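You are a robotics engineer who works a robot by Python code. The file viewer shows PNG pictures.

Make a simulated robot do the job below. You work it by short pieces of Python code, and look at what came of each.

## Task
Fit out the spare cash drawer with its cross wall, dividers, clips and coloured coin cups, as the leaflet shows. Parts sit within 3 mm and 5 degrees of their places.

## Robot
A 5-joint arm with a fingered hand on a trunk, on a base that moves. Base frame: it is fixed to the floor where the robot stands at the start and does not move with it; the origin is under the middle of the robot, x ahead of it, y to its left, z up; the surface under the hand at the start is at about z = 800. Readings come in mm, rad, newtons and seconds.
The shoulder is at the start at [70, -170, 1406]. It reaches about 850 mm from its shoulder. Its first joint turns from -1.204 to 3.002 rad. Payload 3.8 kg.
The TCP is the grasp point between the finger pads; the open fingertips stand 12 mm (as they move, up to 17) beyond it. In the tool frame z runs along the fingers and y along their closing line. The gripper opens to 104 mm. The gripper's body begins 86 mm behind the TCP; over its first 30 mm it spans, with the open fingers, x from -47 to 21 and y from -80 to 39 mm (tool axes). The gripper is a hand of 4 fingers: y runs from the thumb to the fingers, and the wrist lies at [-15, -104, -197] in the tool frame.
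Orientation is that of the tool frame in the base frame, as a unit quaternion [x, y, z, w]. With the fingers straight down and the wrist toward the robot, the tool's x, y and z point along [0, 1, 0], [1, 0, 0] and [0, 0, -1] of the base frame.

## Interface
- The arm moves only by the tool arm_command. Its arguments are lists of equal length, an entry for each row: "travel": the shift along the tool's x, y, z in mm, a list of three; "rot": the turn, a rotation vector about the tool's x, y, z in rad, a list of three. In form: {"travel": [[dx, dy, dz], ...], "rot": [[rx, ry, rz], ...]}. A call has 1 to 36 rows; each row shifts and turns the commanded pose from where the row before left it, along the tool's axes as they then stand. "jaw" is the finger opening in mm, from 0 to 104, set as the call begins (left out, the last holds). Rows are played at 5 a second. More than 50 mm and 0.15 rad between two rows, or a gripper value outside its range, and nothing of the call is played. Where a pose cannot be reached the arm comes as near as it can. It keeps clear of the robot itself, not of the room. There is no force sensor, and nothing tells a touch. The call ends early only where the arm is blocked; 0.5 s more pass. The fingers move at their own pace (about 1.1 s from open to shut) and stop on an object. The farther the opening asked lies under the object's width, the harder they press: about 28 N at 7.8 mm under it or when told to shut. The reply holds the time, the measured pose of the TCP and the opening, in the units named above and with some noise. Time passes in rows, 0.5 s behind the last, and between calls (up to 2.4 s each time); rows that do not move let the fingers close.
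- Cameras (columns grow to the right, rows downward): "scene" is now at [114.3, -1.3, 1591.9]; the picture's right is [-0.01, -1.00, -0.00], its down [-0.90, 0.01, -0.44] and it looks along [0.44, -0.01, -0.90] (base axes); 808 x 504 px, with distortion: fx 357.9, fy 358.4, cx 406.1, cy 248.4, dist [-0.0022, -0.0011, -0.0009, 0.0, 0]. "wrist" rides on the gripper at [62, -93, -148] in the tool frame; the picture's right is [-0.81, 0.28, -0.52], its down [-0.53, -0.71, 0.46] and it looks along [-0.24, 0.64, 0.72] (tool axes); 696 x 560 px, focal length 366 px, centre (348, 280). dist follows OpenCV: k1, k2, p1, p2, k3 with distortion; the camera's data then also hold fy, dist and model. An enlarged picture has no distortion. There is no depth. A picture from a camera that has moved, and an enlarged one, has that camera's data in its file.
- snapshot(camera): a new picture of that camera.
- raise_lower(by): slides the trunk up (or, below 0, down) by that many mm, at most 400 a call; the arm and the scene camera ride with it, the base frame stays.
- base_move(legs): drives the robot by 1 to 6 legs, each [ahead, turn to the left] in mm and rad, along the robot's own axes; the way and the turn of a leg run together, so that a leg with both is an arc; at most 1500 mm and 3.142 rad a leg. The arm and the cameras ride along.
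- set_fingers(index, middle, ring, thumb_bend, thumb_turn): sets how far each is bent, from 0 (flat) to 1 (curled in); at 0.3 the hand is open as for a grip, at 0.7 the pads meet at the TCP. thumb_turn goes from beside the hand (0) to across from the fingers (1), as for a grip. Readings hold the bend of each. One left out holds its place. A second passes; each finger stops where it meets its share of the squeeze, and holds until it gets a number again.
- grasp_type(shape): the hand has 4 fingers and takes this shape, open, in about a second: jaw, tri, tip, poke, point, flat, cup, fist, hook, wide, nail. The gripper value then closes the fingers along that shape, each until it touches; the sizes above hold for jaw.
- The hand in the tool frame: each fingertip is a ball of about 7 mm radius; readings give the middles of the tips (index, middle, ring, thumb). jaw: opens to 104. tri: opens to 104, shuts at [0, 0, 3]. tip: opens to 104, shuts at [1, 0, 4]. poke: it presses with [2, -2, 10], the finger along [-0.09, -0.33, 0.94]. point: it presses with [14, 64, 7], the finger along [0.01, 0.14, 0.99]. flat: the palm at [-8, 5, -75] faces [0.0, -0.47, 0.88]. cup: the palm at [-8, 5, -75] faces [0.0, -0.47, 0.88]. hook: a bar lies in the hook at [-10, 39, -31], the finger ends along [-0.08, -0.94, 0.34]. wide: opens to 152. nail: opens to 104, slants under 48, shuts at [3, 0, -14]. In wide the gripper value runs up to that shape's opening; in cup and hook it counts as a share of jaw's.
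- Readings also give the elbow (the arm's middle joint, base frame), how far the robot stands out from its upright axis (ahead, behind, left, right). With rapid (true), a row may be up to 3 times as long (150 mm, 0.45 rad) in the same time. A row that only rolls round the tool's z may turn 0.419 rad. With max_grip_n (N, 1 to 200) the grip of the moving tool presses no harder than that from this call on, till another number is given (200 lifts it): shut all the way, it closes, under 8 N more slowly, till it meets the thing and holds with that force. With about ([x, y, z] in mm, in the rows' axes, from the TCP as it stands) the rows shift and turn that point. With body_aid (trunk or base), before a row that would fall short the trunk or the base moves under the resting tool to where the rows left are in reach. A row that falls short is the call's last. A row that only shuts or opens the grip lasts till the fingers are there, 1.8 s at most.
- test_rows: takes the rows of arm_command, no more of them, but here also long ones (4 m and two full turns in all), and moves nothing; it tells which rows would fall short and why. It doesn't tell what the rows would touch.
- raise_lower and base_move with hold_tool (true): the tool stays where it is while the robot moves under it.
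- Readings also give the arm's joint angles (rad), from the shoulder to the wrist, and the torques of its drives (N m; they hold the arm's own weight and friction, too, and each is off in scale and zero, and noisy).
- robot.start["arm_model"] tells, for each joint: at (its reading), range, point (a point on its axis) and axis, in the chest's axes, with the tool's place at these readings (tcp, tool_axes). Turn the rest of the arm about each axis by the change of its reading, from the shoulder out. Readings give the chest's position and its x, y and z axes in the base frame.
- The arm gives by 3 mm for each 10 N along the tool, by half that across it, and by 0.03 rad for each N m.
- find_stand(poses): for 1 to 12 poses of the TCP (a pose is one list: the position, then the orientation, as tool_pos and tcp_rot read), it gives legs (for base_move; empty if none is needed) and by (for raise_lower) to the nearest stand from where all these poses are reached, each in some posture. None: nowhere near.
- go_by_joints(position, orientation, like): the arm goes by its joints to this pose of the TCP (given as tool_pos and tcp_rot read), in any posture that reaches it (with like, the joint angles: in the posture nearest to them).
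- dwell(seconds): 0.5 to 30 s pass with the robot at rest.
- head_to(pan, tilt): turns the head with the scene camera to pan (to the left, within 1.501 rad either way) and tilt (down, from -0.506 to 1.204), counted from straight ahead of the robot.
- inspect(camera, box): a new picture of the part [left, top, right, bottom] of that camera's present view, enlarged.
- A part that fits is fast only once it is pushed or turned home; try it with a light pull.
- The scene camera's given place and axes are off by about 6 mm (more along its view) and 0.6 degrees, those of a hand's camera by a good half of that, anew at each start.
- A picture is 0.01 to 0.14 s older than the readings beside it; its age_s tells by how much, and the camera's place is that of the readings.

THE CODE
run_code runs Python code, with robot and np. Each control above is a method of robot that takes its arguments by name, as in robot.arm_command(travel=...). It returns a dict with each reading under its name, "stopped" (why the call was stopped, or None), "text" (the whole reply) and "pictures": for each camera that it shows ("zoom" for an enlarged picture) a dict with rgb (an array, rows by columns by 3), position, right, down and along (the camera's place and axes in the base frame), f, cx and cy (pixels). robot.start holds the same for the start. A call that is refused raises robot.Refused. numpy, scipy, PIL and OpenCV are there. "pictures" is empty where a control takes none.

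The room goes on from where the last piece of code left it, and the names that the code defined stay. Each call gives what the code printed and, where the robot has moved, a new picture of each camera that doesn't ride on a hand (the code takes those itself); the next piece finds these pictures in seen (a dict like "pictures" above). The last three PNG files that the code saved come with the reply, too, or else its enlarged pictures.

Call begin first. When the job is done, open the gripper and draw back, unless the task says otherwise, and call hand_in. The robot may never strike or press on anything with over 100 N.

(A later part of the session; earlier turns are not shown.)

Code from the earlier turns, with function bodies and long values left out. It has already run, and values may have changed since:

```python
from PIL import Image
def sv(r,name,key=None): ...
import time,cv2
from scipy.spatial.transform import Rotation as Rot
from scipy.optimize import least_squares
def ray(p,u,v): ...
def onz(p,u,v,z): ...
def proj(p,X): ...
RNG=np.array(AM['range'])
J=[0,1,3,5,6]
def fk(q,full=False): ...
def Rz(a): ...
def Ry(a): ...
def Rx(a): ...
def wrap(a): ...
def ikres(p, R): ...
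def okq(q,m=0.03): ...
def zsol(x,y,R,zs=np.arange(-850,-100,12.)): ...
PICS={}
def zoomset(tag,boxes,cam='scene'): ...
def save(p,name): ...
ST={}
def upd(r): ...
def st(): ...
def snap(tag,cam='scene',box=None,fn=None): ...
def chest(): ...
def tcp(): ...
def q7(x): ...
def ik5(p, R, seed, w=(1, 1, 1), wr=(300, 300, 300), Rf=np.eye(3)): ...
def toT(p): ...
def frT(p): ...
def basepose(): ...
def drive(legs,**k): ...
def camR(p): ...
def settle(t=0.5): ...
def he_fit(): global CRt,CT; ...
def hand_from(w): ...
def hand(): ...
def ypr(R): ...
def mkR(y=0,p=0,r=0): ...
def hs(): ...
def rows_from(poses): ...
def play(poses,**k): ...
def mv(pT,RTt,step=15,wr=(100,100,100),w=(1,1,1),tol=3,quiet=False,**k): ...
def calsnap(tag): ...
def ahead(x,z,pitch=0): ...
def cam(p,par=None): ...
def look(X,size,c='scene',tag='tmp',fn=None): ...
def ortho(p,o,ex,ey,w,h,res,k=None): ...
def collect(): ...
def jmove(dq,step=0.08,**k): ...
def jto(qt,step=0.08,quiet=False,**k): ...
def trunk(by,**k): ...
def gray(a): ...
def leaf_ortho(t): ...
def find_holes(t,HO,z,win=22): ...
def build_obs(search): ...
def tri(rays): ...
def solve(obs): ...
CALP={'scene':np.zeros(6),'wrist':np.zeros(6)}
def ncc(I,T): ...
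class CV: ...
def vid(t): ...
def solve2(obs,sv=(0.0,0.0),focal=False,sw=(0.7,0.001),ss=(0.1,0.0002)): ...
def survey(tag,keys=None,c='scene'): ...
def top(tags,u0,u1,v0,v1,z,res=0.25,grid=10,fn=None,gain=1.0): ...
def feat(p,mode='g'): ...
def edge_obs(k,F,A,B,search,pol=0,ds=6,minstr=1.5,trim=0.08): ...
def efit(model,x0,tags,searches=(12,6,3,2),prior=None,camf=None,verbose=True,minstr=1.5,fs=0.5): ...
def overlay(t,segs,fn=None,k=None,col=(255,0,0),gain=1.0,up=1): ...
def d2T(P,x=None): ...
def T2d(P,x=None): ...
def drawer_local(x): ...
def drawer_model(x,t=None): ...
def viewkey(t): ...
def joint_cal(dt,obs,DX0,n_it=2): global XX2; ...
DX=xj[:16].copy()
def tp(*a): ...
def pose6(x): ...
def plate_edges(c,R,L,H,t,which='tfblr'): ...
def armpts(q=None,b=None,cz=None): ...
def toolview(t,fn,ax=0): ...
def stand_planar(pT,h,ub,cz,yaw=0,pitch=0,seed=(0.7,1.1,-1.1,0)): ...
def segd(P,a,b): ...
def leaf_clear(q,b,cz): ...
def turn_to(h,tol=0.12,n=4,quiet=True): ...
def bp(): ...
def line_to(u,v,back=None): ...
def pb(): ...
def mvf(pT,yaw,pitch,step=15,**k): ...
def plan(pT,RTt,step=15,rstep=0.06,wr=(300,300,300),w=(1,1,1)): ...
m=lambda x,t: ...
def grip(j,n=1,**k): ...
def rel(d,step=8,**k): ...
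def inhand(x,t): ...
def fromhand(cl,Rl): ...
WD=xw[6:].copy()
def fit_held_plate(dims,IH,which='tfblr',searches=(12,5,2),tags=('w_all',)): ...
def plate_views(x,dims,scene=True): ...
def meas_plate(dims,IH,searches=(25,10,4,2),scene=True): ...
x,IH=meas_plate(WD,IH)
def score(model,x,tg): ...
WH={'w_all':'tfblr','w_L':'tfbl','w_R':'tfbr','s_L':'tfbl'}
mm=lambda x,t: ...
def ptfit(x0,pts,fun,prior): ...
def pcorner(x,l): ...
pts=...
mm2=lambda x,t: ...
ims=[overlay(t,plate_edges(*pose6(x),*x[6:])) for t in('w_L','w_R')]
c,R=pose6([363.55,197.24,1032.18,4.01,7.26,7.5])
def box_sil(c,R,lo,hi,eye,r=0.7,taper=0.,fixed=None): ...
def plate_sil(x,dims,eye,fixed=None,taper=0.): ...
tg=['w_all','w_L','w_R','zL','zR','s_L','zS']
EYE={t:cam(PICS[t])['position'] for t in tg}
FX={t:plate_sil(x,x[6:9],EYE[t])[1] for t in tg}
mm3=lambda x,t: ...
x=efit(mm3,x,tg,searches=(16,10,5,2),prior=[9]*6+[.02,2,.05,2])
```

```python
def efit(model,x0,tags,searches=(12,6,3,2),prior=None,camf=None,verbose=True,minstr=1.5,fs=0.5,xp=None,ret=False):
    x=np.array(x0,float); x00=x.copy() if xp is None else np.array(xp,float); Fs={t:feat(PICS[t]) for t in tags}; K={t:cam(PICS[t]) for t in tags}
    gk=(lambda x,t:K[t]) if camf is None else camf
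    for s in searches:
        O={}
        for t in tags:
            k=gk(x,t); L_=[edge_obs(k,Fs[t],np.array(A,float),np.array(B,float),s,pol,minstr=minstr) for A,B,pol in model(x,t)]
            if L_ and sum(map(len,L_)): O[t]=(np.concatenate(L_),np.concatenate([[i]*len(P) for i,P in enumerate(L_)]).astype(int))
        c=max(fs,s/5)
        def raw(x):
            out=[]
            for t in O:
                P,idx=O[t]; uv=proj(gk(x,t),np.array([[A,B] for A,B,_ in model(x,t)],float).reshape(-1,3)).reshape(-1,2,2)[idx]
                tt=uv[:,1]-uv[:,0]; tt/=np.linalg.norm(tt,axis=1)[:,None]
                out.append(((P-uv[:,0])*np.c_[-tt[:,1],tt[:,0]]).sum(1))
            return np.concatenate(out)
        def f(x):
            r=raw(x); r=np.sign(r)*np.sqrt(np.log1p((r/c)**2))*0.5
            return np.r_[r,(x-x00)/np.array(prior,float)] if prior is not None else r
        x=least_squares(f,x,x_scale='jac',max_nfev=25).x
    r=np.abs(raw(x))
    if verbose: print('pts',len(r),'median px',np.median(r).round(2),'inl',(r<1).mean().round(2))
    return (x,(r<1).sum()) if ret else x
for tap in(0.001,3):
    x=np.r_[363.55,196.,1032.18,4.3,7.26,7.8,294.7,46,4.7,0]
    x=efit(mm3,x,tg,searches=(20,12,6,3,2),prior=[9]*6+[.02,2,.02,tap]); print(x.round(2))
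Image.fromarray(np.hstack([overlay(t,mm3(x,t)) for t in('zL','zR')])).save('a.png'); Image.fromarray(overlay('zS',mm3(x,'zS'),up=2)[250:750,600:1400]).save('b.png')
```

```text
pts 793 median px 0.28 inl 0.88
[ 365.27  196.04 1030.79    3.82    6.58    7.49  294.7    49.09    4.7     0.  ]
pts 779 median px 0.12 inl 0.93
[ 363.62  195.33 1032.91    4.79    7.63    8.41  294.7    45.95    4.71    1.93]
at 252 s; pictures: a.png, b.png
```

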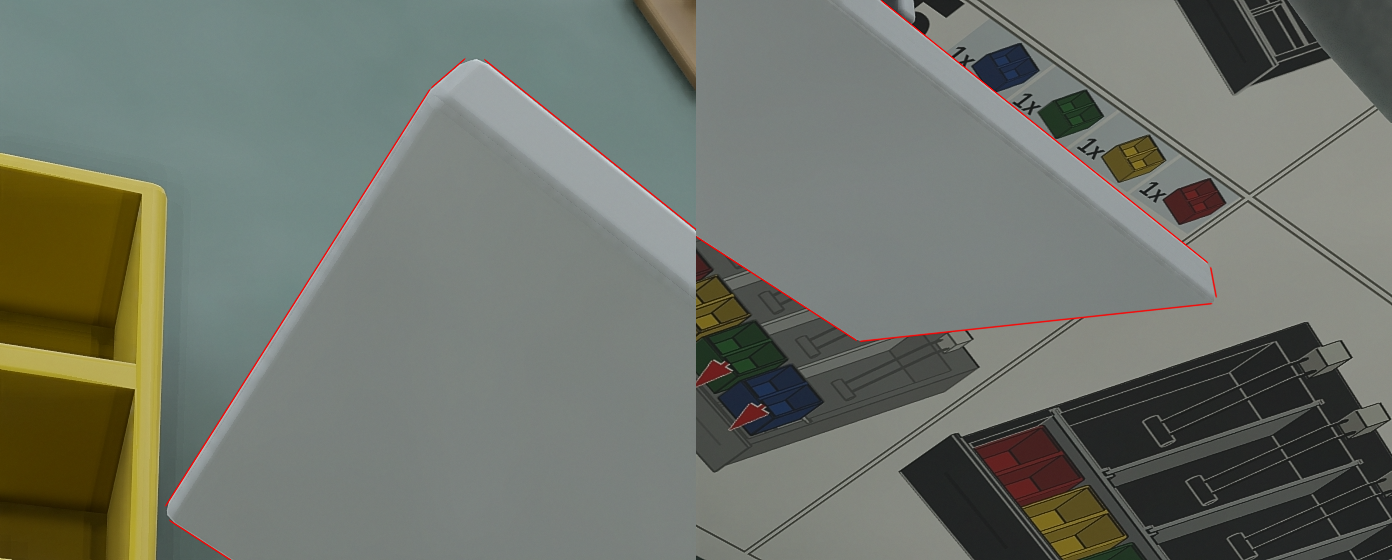

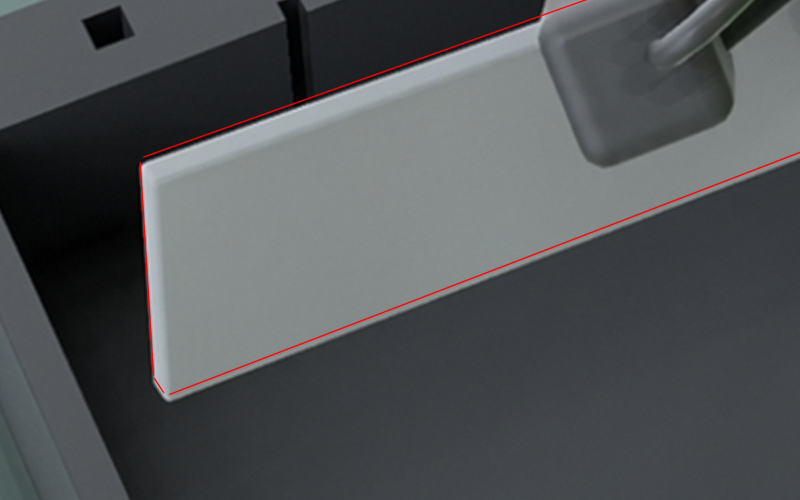

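```python
WD=np.array([294.7,46.0,4.7]); TAP=1.93
def drawer_segs(dx,vs_only=None):
    x=DX.copy(); x[:3]=dx; return drawer_model(x)
_DL=drawer_local(DX); _DP=np.array([[a,b] for a,b,_ in _DL]); _DPOL=[0]+[s[2] for s in _DL[1:]]
def drawer_segs(dx):
    P=d2T(_DP,np.r_[dx,DX[3]]); return [(P[i,0],P[i,1],_DPOL[i]) for i in range(len(P))]
def joint_meas(x0,objsegs,otags,dtags,oprior=(5,5,5,5,5,5),searches=(10,5,2),verbose=True,dprior=(.5,.5,.1)):
    "object pose (6) + wrist camera jitter (6) + drawer pose (3)"
    tg=list(dict.fromkeys(list(otags)+list(dtags)))
    def camf(x,t):
        if PICS[t]['cam']=='wrist': return cam(PICS[t],CALP['wrist']+x[6:12])
        return K0[t]
    K0={t:cam(PICS[t]) for t in tg}
    def model(x,t):
        return (objsegs(x[:6],t) if t in otags else [])+(drawer_segs(x[12:15]) if t in dtags else [])
    X0=np.r_[x0,np.zeros(6),DX[:3]]
    X=efit(model,X0,tg,searches=searches,prior=list(oprior)+[.7]*3+[.001]*3+list(dprior),verbose=verbose)
    return X,model,camf
def refine_obj(x0,objsegs,tags,searches=(14,8,4,2),prior=(3,3,3,3,3,3)):
    return efit(lambda x,t:objsegs(x,t),x0,tags,searches=searches,prior=prior,verbose=False,ret=True)
def platefun(x0,dims,tap,tags):
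    EYE={t:cam(PICS[t])['position'] for t in tags}; FX={t:plate_sil(x0,dims,EYE[t])[1] for t in tags}
    return lambda x,t:plate_sil(x,dims,EYE[t],FX[t],tap)[0]
def relpose(x,dx):
    "object pose in the drawer's frame"
    c,R=pose6(x); Rd=Rz(np.radians(dx[2])); return np.r_[Rd.T@(c-np.r_[dx[:2],DX[3]]),Rot.from_matrix(Rd.T@R).as_euler('ZYX',degrees=True)]
def meas_wall(show=True,wide=False):
    global IH,XW,XJ
    x=fromhand(*IH); c,R=pose6(x); L,H,t=WD; ot=['w_all']; snap('w_all','wrist')
    for nm,y in(('w_L',L/2-20),('w_R',-L/2+15)):
        if look(c+R@np.array([0,y,-H/2]),100,'wrist',tag=nm) is not None: ot.append(nm)
    f=platefun(x,WD,TAP,ot)
    x,n=refine_obj(x,f,['w_all'],searches=(20,10,4,2) if wide else (6,3)); x,n=refine_obj(x,f,ot,searches=(10,5,2)); IH=inhand(x,'w_all')
    c,R=pose6(x)
    if look(c+R@np.array([0,L/2-30,-H/2]),120,'scene',tag='s_L') is not None: ot.append('s_L')
    dt=list(ot)
    for nm,P,cm,s in(('w_sL',[0,140,0],'wrist',90),('w_sR',[0,-140,0],'wrist',110),('w_B',[170,70,0],'wrist',200),('s_sL',[0,120,0],'scene',140),('s_B',[165,70,0],'scene',160)):
        if look(d2T(P),s,cm,tag=nm) is not None: dt.append(nm)
    ot+=[t for t in('w_sL','w_sR','s_sL') if t in dt]
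    f=platefun(x,WD,TAP,ot)
    XJ,model,camf=joint_meas(x,f,ot,dt,searches=(12,6,3,2)); XW=XJ[:6]; r=relpose(XW,XJ[12:15]); c,R=pose6(r)
    print('wall rel',r.round(2),'jit',XJ[6:9].round(1),'drawer',XJ[12:15].round(2))
    print(' bottom corners L',(c+R@[0,L/2-TAP,-H]).round(2),'R',(c+R@[0,-L/2+TAP,-H]).round(2))
    if show:
        Image.fromarray(np.hstack([overlay(t,model(XJ,t),k=camf(XJ,t),gain=1.3) for t in('w_sL','w_sR') if t in dt])).save('a.png'); overlay('s_sL',model(XJ,'s_sL'),'b.png',k=camf(XJ,'s_sL'),gain=1.3)
    return r
def mvobj(xn,xt,ref=(0,0,0),wr=(2,400,400),w=(1,1,1),step=8,dry=False,quiet=False,tol=2,**k):
    "move the held thing from pose xn to pose xt (table frame); weights on turns about u, v, z"
    q=np.array(ST['joint angles']); b=basepose(); cz=ST['chest position'][2]; _,p0,Ra=armpts(q,b,cz)
    ph,Rh=hand(); c,R=pose6(xn); ct,Rt=pose6(xt); ref=np.array(ref,float)
    c=c+R@ref; ct=ct+Rt@ref; cl=Ra.T@(c-ph); Rl=Ra.T@R; off=ph-p0
    dR=Rot.from_matrix(Rt@R.T).as_rotvec()
    n=int(max(1,np.ceil(np.linalg.norm(ct-c)/step),np.ceil(np.linalg.norm(dR)/0.05)))
    poses=[fk(q)]
    for i in range(1,n+1):
        ci=c+(ct-c)*i/n; Ri=Rot.from_rotvec(dR*i/n).as_matrix()@R
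        def f(x):
            _,p,Rq=armpts(q7(x),b,cz); return np.r_[np.array(w)*(p+off+Rq@cl-ci),np.array(wr)*Rot.from_matrix(Rq@Rl@Ri.T).as_rotvec()]
        s=least_squares(f,q[J],bounds=(RNG[J,0]-.01,RNG[J,1]+.01)); q=q7(s.x); poses.append(fk(q))
    ep=s.fun[:3]/np.array(w); er=np.degrees(s.fun[3:]/np.array(wr))
    if not quiet: print(' plan resid',ep.round(2),er.round(2),'q',q[J])
    if dry: return q,ep,er
    if np.linalg.norm(ep)>tol: print('NOT FEASIBLE'); return None
    r=play(poses,**k); settle(); return r
IH=inhand(x[:6],'w_all')
r=meas_wall()
xt=np.r_[d2T([20,-2,95]),DX[2],0,8]
mvobj(XW,xt,step=12); hs(); r=meas_wall()
```

```text
pts 2462 median px 0.27 inl 0.78
wall rel [ 15.12   3.44 173.73   4.99   7.56   8.43] jit [0. 0. 0.] drawer [348.43 191.97  -0.19]
 bottom corners L [ -1.15 153.18 149.75] R [  18.29 -133.91  107.49]
 plan resid [-0. -0.  0.] [ 1.91 -0.    0.  ] q [ 0.144  0.003  1.9   -1.261 -0.142]
hand T [367.1 215.3 948.5] ypr [-5.61 -7.32 -5.76] open 0.0 q [ 0.143  0.003  1.902 -1.264 -0.14 ] base [-129.2  485.5] -11.96 chest z 1360.3
pts 2589 median px 0.6 inl 0.69
wall rel [14.94 -4.5  98.19  2.46 -2.49  8.16] jit [0. 0. 0.] drawer [347.44 191.73  -0.21]
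 bottom corners L [  9.56 145.88  73.33] R [  23.72 -141.67   32.08]
at 254 s; pictures: scene, a.png, b.png
```

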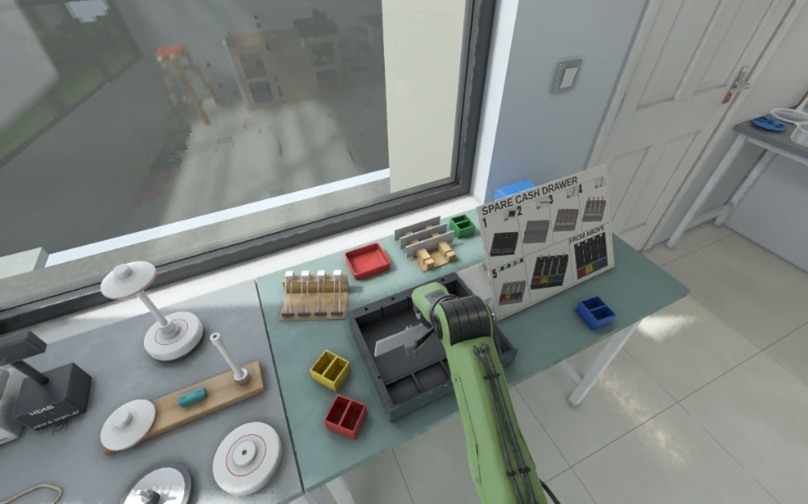

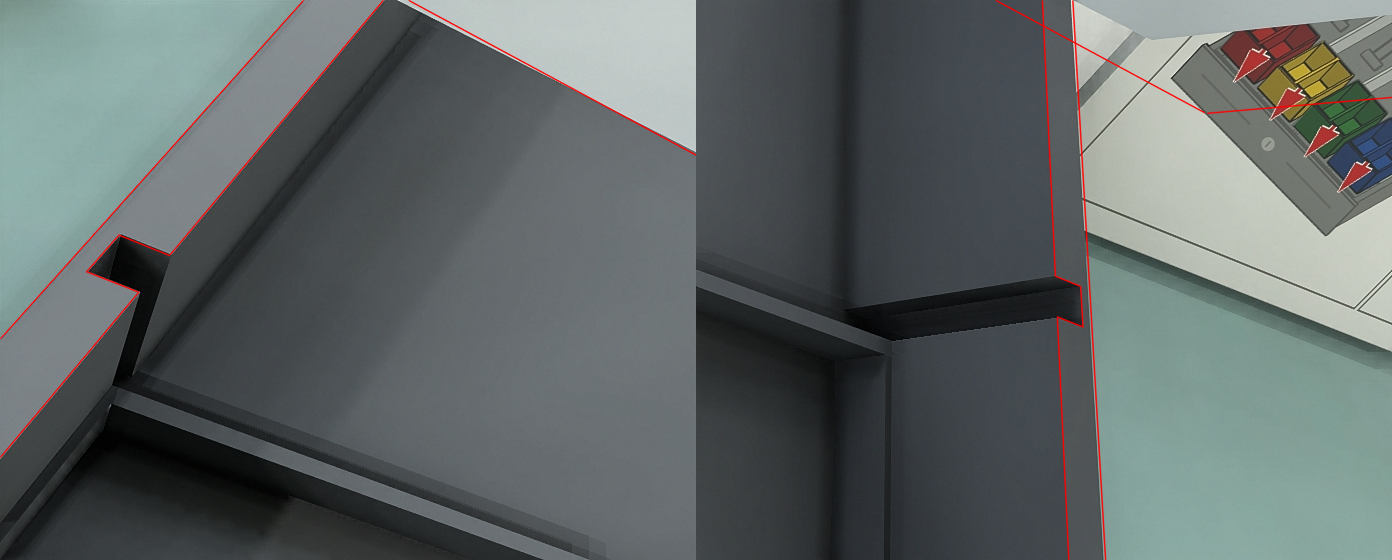

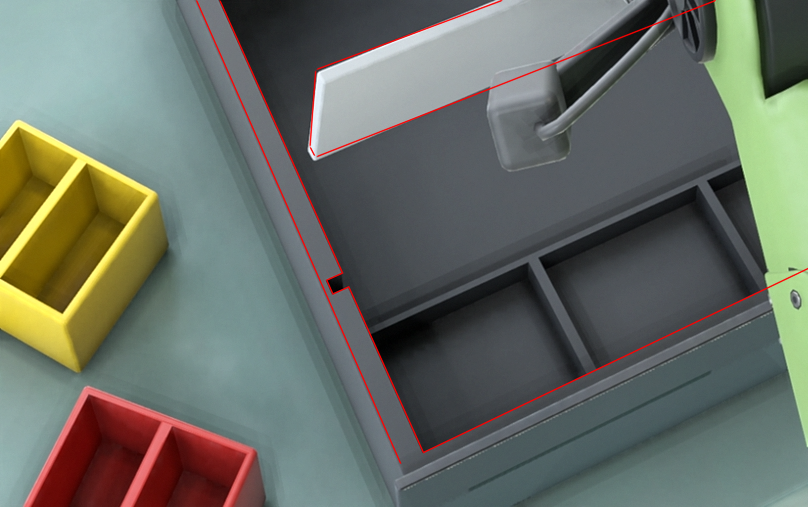

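```python
def joint_meas(x0,objsegs,otags,dtags,oprior=(5,5,5,5,5,5),searches=(10,5,2),verbose=True,dprior=(.5,.5,.1)):
    tg=list(dict.fromkeys(list(otags)+list(dtags))); K0={t:cam(PICS[t]) for t in tg}
    def camf(x,t):
        return cam(PICS[t],CALP['wrist']+x[6:12]) if PICS[t]['cam']=='wrist' else K0[t]
    def model(x,t):
        return (objsegs(x[:6],t) if t in otags else [])+(drawer_segs(x[12:15]) if t in dtags else [])
    X0=np.r_[x0,np.zeros(6),DX[:3]]
    X=efit(model,X0,tg,searches=searches,prior=list(oprior)+[.7]*3+[.001]*3+list(dprior),verbose=verbose,camf=camf)
    return X,model,camf
rng=np.random.default_rng(0)
def multistart(x,f,tags,n=8,sr=2.0,searches=(12,6,3,2)):
    p,R=hand(); c,Rp=pose6(x); best=None
    for i in range(n):
        dR=Rot.from_rotvec(np.radians(rng.normal(0,sr,3))*(i>0)).as_matrix()
        x0=np.r_[p+dR@(c-p),Rot.from_matrix(dR@Rp).as_euler('ZYX',degrees=True)]
        xx,k=refine_obj(x0,f,tags,searches=searches)
        if best is None or k>best[1]: best=(xx,k)
    return best
snap('w_all','wrist'); x=fromhand(*IH); f=platefun(x,WD,TAP,['w_all'])
t0=time.time(); x2,k=multistart(x,f,['w_all'],n=12); print(x,x2,k,time.time()-t0)
im=overlay('w_all',f(x2,'w_all'),'a.png',up=2); print(ST['fingertips'])
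```

```text
[361.035 186.236 959.676   2.765  -1.746   9.803] [360.84  185.681 961.402   4.386  -5.535   9.962] 157 6.591898679733276
[[7.8, 3.4, 4.3], [-9.5, 6.2, 3.4], [-24.7, -5.4, -65.1], [-2.6, -9.8, 3.6]]
at 254 s; pictures: a.png
```

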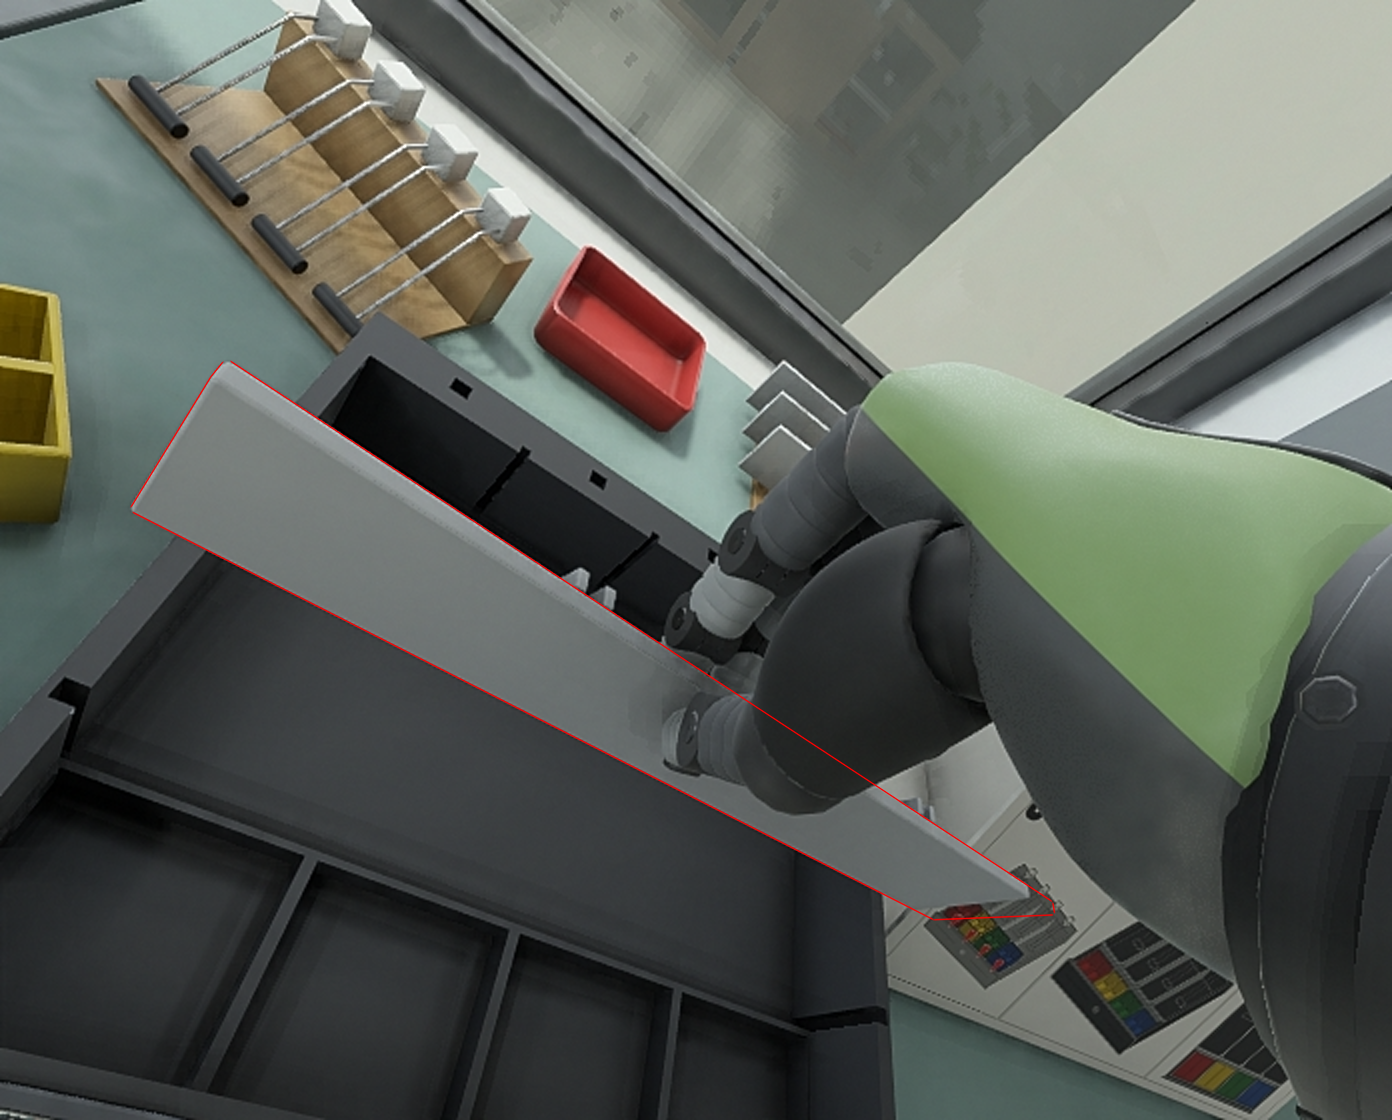

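```python
def pc2(x,l):
    c,R=pose6(x); return c+R@np.array([l[0]*WD[2]/2,l[1]*(WD[0]/2-TAP*l[2]),-l[2]*WD[1]])
x3=ptfit(x2,[('w_all',514,447.5,(-1,-1,0)),('w_all',463.5,456,(-1,-1,1)),('w_all',114,180.5,(1,1,0)),('w_all',66,255,(-1,1,1))],pc2,[5,5,5,20,20,20]); print(x3)
IH=inhand(x3,'w_all'); r=meas_wall()
Image.fromarray(np.hstack([overlay(t,platefun(XW,WD,TAP,[t])(XW,t),k=cam(PICS[t],CALP['wrist']+XJ[6:12])) for t in('w_L','w_R')])).save('c.png')
```

```text
res [ 3.3  0.3 -4.  -0.5 -0.4 -1.   0.7  1.3]
[369.524 187.884 953.048   4.436  -1.646   8.733]
pts 2847 median px 0.17 inl 0.93
wall rel [19.9  -3.86 95.15  4.98 -2.74  9.71] jit [-0.7 -0.3 -0.5] drawer [347.51 192.19  -0.2 ]
 bottom corners L [  7.76 146.75  74.35] R [  35.   -138.64   25.37]
at 254 s; pictures: a.png, b.png, c.png
```

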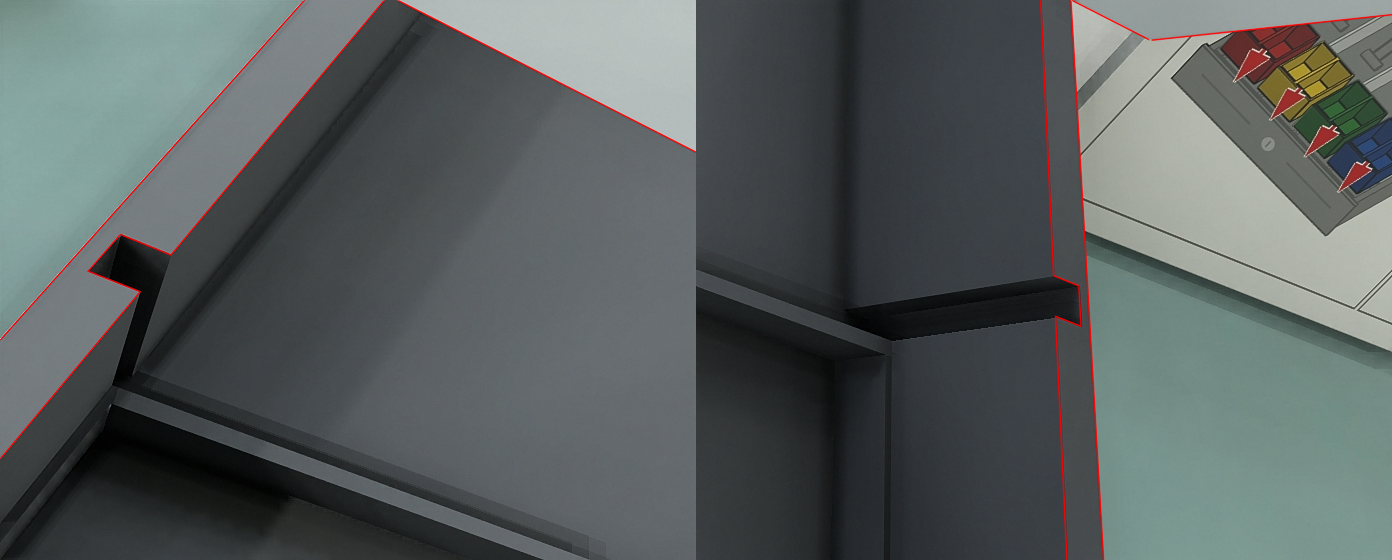

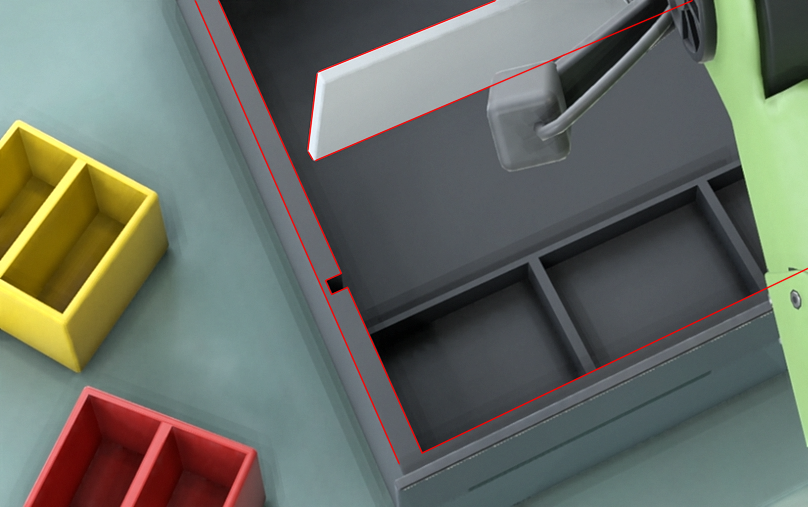

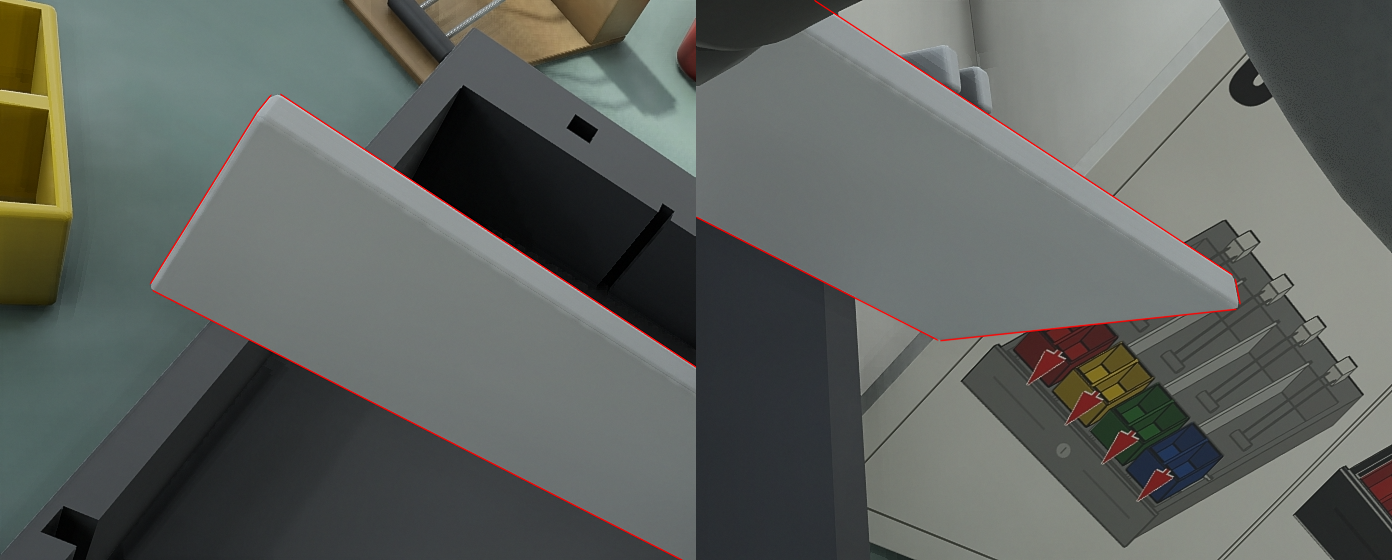

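```python
def reltoT(r):
    c,R=pose6(r); Rd=Rz(np.radians(XJ[14])); return np.r_[Rd@c+np.r_[XJ[12:14],DX[3]],Rot.from_matrix(Rd@R).as_euler('ZYX',degrees=True)]
def place_by(ref,P,yaw,pitch,roll):
    "relative pose with the local point ref at drawer point P"
    R=Rot.from_euler('ZYX',[yaw,pitch,roll],degrees=True).as_matrix(); return np.r_[np.array(P,float)-R@np.array(ref,float),yaw,pitch,roll]
CR_=np.array([0,-WD[0]/2+TAP,-WD[1]]); CL_=CR_*[1,-1,1]
mvobj(XW,reltoT(place_by(CR_,[14,-144,8],0,0,13)),ref=CR_,step=4); hs(); print(ST['fingertips']); r=meas_wall(wide=True)
```

```text
plan resid [-0. -0.  0.] [ 0.22 -0.    0.  ] q [ 0.167  0.03   1.869 -1.318 -0.031]
hand T [363.8 206.6 941.5] ypr [-10.68  -4.16  -2.95] open 0.0 q [ 0.166  0.031  1.869 -1.316 -0.031] base [-129.1  485.4] -11.96 chest z 1360.3
[[7.8, 4.3, 4.0], [-9.5, 6.2, 3.4], [-24.7, -5.4, -65.1], [-1.4, -8.8, 2.8]]
pts 2882 median px 0.14 inl 0.96
wall rel [ 12.08 -12.82  86.36  -3.65  -0.58  12.66] jit [-0.6  0.5 -0.3] drawer [347.53 192.15  -0.19]
 bottom corners L [ 21.88 138.83  73.34] R [   4.46 -144.41    9.61]
at 257 s; pictures: scene, a.png, b.png
```

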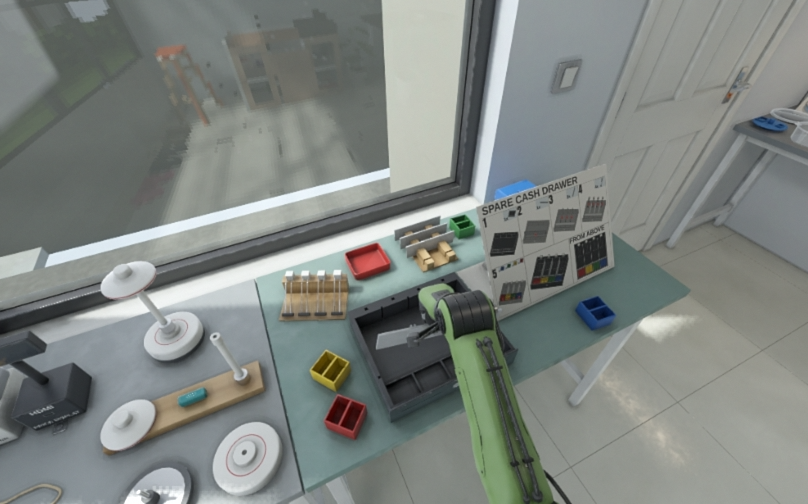

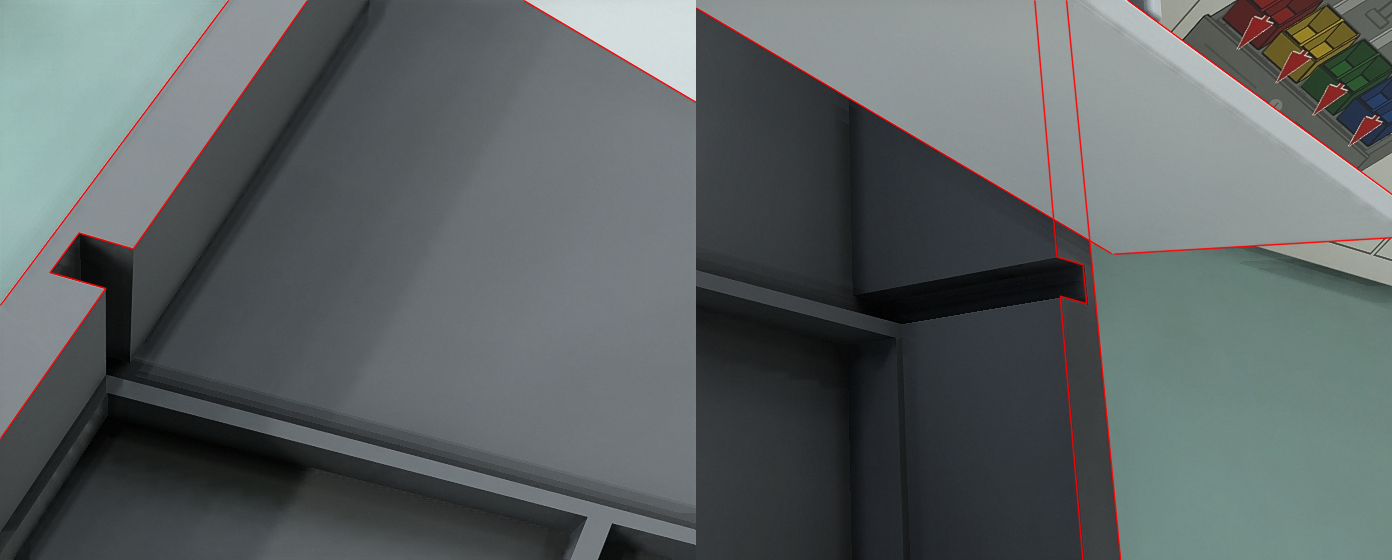

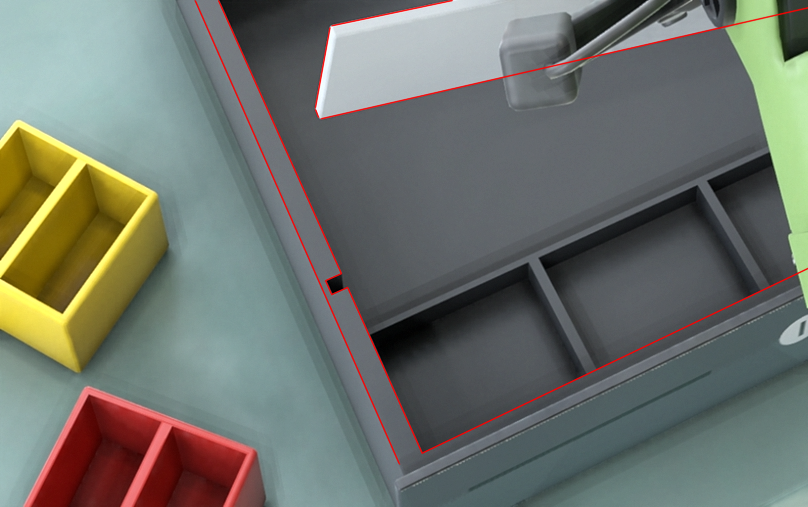

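```python
def quick():
    global IH
    snap('w_all','wrist'); x=fromhand(*IH); f=platefun(x,WD,TAP,['w_all']); x,n=refine_obj(x,f,['w_all'],searches=(20,10,4,2)); IH=inhand(x,'w_all')
    print(ST['t'],x.round(2),n,[ST['fingertips'][i] for i in(0,1,3)])
quick()
for i in range(3): settle(0.7); quick()
print('zero rows')
for i in range(3): upd(robot.arm_command(travel=[[0,0,0]]*2,rot=[[0,0,0]]*2)); quick()
print('small moves')
for d in(2,-2): upd(robot.arm_command(travel=[[0,0,-d]]*2,rot=[[0,0,0]]*2)); quick()
```

```text
256.8 [360.47 179.11 946.29  -3.68  -0.52  12.76] 162 [[7.8, 4.3, 4.0], [-9.5, 6.2, 3.4], [-1.4, -8.8, 2.8]]
257.5 [359.36 179.5  946.15  -6.01  -0.86  12.67] 159 [[7.8, 4.3, 4.0], [-9.9, 5.6, 3.2], [-1.1, -8.4, 2.8]]
258.2 [359.3  179.59 946.16  -6.    -0.89  12.7 ] 159 [[7.8, 4.3, 4.0], [-9.9, 5.6, 3.2], [-1.1, -8.4, 2.8]]
258.9 [359.39 179.61 946.18  -6.    -0.9   12.71] 159 [[7.8, 4.3, 4.0], [-9.9, 5.6, 3.2], [-1.1, -8.4, 2.8]]
zero rows
259.4 [359.28 179.58 946.18  -5.99  -0.9   12.71] 160 [[7.8, 4.3, 4.0], [-9.9, 5.6, 3.2], [-1.1, -8.4, 2.8]]
259.9 [359.32 179.49 946.18  -6.    -0.89  12.7 ] 159 [[7.8, 4.3, 4.0], [-9.9, 5.6, 3.2], [-1.1, -8.4, 2.8]]
260.4 [359.34 179.49 946.16  -6.    -0.88  12.7 ] 160 [[7.8, 4.3, 4.0], [-9.9, 5.6, 3.2], [-1.1, -8.4, 2.8]]
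small moves
261.3 [359.73 180.88 948.14  -4.6   -0.97  13.89] 161 [[9.3, 3.9, 3.1], [-5.8, 5.7, 2.7], [0.2, -8.8, 3.0]]
262.2 [358.68 180.88 946.3  -10.18   0.29  14.12] 168 [[8.6, 5.3, 3.7], [-10.3, 5.4, 3.0], [1.2, -7.7, 3.3]]
at 262 s; pictures: scene
```

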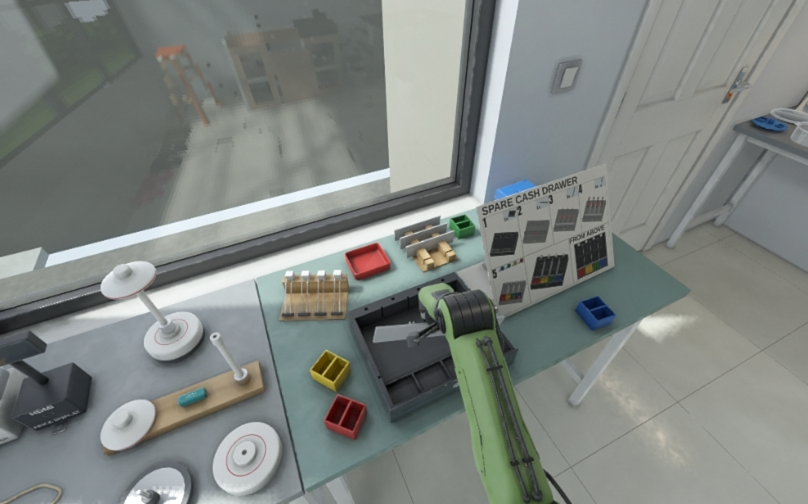

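```python
upd(robot.arm_command(travel=[[0,0,-1.5]]*3,rot=[[0,0,0]]*3,max_grip_n=12)); quick()
for d in(1,-1,1,-1): upd(robot.arm_command(travel=[[0,0,-d]]*2,rot=[[0,0,0]]*2)); quick()
print(ST['bend'],ST['opening'])
```

```text
263.3 [358.75 180.92 948.56  -8.89  -0.9   14.15] 167 [[8.6, 5.3, 3.7], [-9.2, 6.2, 2.9], [0.1, -10.4, 2.6]]
263.9 [358.12 180.34 950.46  -8.44  -0.75  14.37] 166 [[8.3, 4.6, 4.0], [-9.2, 6.2, 2.9], [0.3, -8.7, 2.4]]
264.7 [357.18 180.65 948.9   -8.4   -0.68  14.42] 165 [[8.3, 4.6, 4.0], [-9.2, 6.2, 2.9], [0.3, -8.7, 2.4]]
265.3 [359.79 180.38 950.96  -8.34  -0.81  14.37] 166 [[8.3, 4.6, 4.0], [-9.2, 6.2, 2.9], [0.3, -8.7, 2.4]]
265.8 [358.31 180.53 950.03  -8.39  -0.7   14.38] 165 [[8.3, 4.6, 4.0], [-9.2, 6.2, 2.9], [0.3, -8.7, 2.4]]
[0.7, 0.7, 1.0, 0.69, 1.0] 0.0
at 266 s; pictures: scene
```

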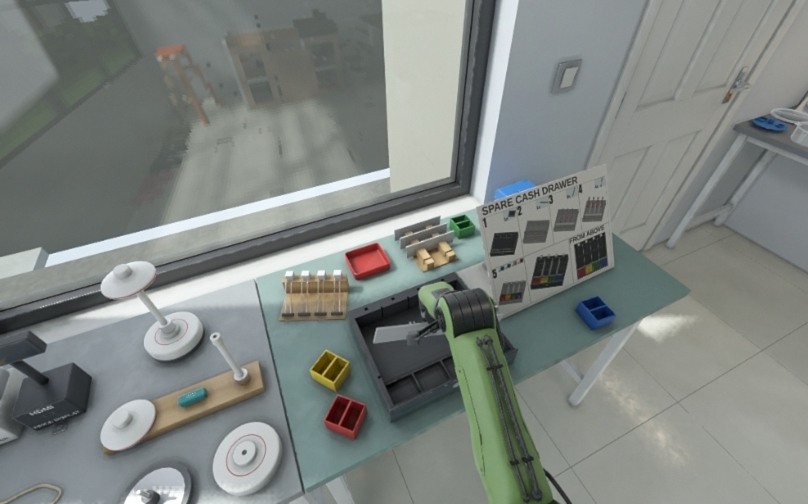

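```python
settle(); r=meas_wall(show=False)
mvobj(XW,reltoT(place_by(CR_,[14,-146,6],0,0,9)),ref=CR_,step=4); hs(); print(ST['fingertips']); r=meas_wall(wide=True)
```

```text
pts 2804 median px 0.15 inl 0.96
wall rel [ 10.18 -11.22  89.67  -8.32  -0.88  14.27] jit [-1.   0.6  0.1] drawer [347.48 192.12  -0.19]
 bottom corners L [ 32.36 139.43  80.93] R [  -7.35 -139.63    9.26]
 plan resid [ 0.  0. -0.] [-0.64  0.   -0.  ] q [ 0.154  0.01   1.832 -1.266 -0.218]
hand T [362.7 210.  926.1] ypr [-1.98 -3.22 -8.8 ] open 0.0 q [ 0.152  0.009  1.834 -1.269 -0.22 ] base [-129.2  485.5] -11.96 chest z 1360.3
[[8.3, 4.6, 4.0], [-9.2, 6.2, 2.9], [-24.7, -5.4, -65.1], [0.3, -8.7, 2.4]]
pts 2842 median px 0.18 inl 0.97
wall rel [13.63 -7.62 72.19  0.28  0.25  8.79] jit [-0.9  0.  -0.3] drawer [347.5  192.11  -0.2 ]
 bottom corners L [ 12.8  143.12  48.95] R [  13.99 -144.31    4.52]
at 268 s; pictures: scene, a.png, b.png
```

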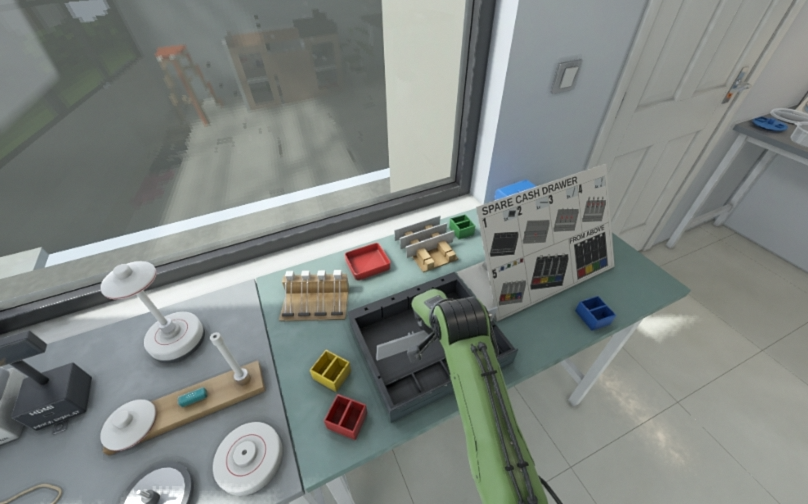

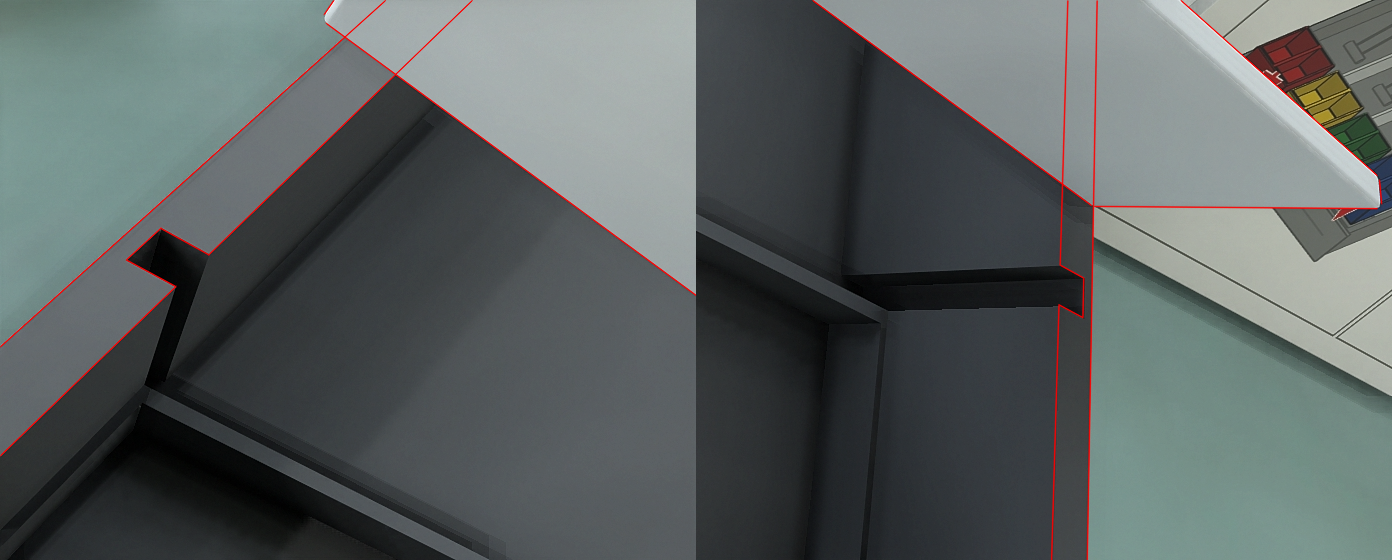

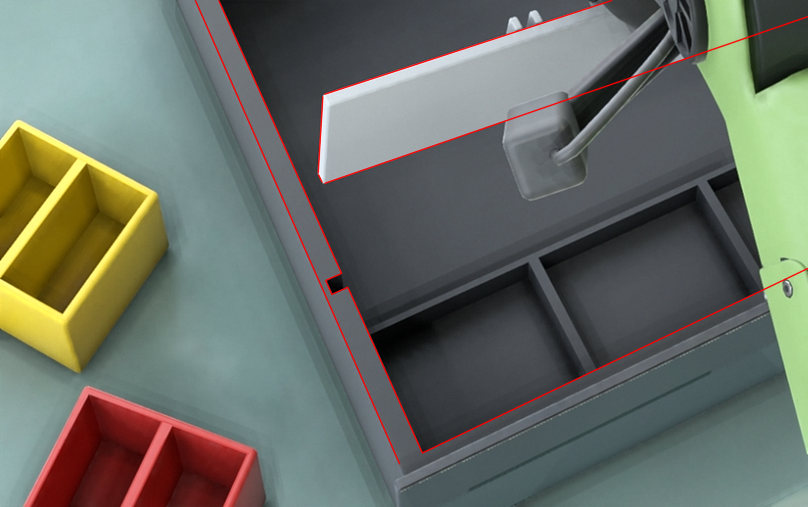

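```python
def shift(d,step=3,**k):
    xt=XW.copy(); xt[:3]+=Rz(np.radians(DX[2]))@np.array(d,float); return mvobj(XW,xt,step=step,**k)
shift([0,-2,-3],quiet=True); r=meas_wall(show=False)
shift([0,0,-12],step=2,quiet=True); r=meas_wall(wide=True); print(ST['fingertips'])
```

```text
pts 2799 median px 0.18 inl 0.96
wall rel [ 15.59 -10.55  69.09   2.58   1.67   9.14] jit [ 0.1 -0.  -0.2] drawer [347.48 192.12  -0.2 ]
 bottom corners L [  8.16 140.15  46.78] R [  19.73 -146.77    0.61]
pts 2960 median px 0.18 inl 0.96
wall rel [ 15.41 -10.93  58.71   0.75   1.29   4.86] jit [-0.6 -1.1 -0.3] drawer [347.51 192.19  -0.2 ]
 bottom corners L [ 12.7  137.84  25.21] R [  15.96 -151.93    0.57]
[[8.3, 4.6, 4.0], [-8.6, 7.8, 4.5], [-24.7, -5.4, -65.1], [0.3, -8.7, 2.4]]
at 272 s; pictures: scene, a.png, b.png
```

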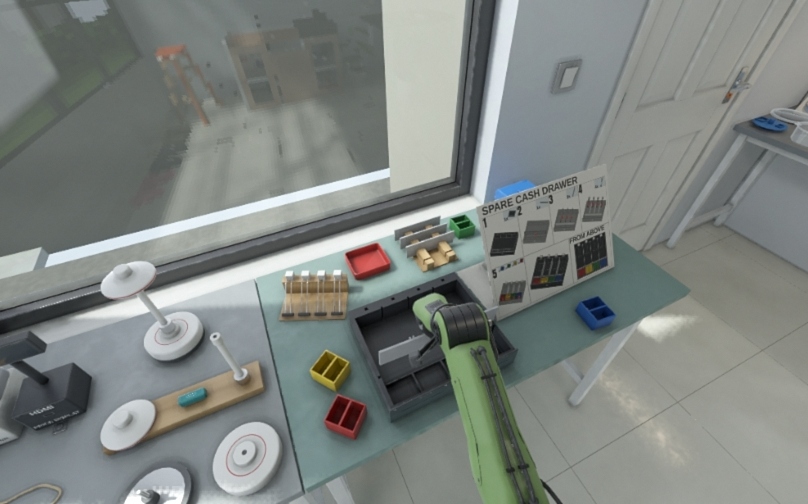

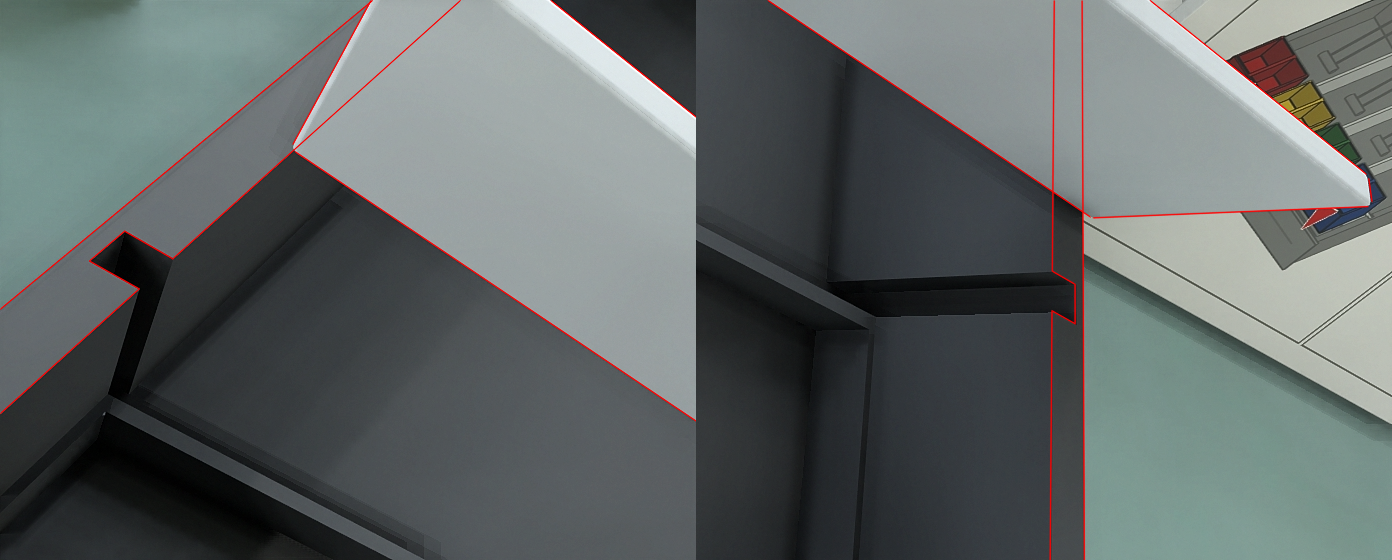

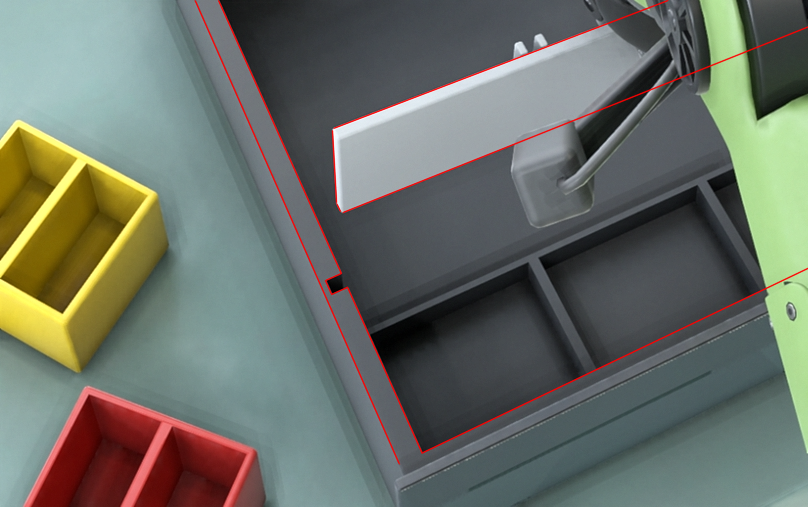

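```python
shift([0,0,-11],step=2,quiet=True); r=meas_wall(wide=True,show=False); print(ST['fingertips'])
shift([0,0,6],step=2,quiet=True); r=meas_wall(wide=True,show=False); print(ST['fingertips'])
mvobj(XW,reltoT(place_by(CR_,[0,-145,3.5],0,0,2)),ref=CR_,step=2); hs(); print(ST['fingertips']); r=meas_wall(wide=True)
```

```text
pts 3024 median px 0.18 inl 0.96
wall rel [14.64 -9.49 49.06  0.16  0.53  0.99] jit [-1.1 -0.4 -1. ] drawer [347.48 192.3   -0.19]
 bottom corners L [ 13.83 136.7    5.58] R [  14.59 -154.1     0.56]
[[9.7, 5.4, 4.4], [-8.7, 5.8, 2.8], [-24.7, -5.4, -65.1], [0.3, -8.7, 2.4]]
pts 2898 median px 0.19 inl 0.96
wall rel [14.21 -9.63 54.71  0.43  0.39  3.25] jit [-1.   1.3 -1.4] drawer [347.51 192.27  -0.2 ]
 bottom corners L [ 12.85 138.16  17.04] R [  14.91 -152.2     0.54]
[[9.7, 5.4, 4.4], [-8.7, 5.8, 2.8], [-24.7, -5.4, -65.1], [0.3, -8.7, 2.4]]
 plan resid [-0. -0.  0.] [ 1.96 -0.    0.  ] q [ 0.094  0.008  1.85  -1.217 -0.211]
hand T [350.6 214.7 910.1] ypr [-2.05 -3.84 -8.53] open 0.0 q [ 0.096  0.005  1.847 -1.216 -0.216] base [-129.2  485.5] -11.96 chest z 1360.3
[[9.9, 4.8, 4.4], [-7.6, 7.0, 4.3], [-24.7, -5.4, -65.1], [0.3, -8.7, 2.4]]
pts 2987 median px 0.18 inl 0.95
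wall rel [ 1.88 -2.14 58.54  2.77  0.06  4.77] jit [-0.7  0.3 -1.4] drawer [347.52 192.16  -0.19]
 bottom corners L [ -5.33 146.43  24.79] R [   8.63 -143.07    0.6 ]
at 279 s; pictures: scene, a.png, b.png
```

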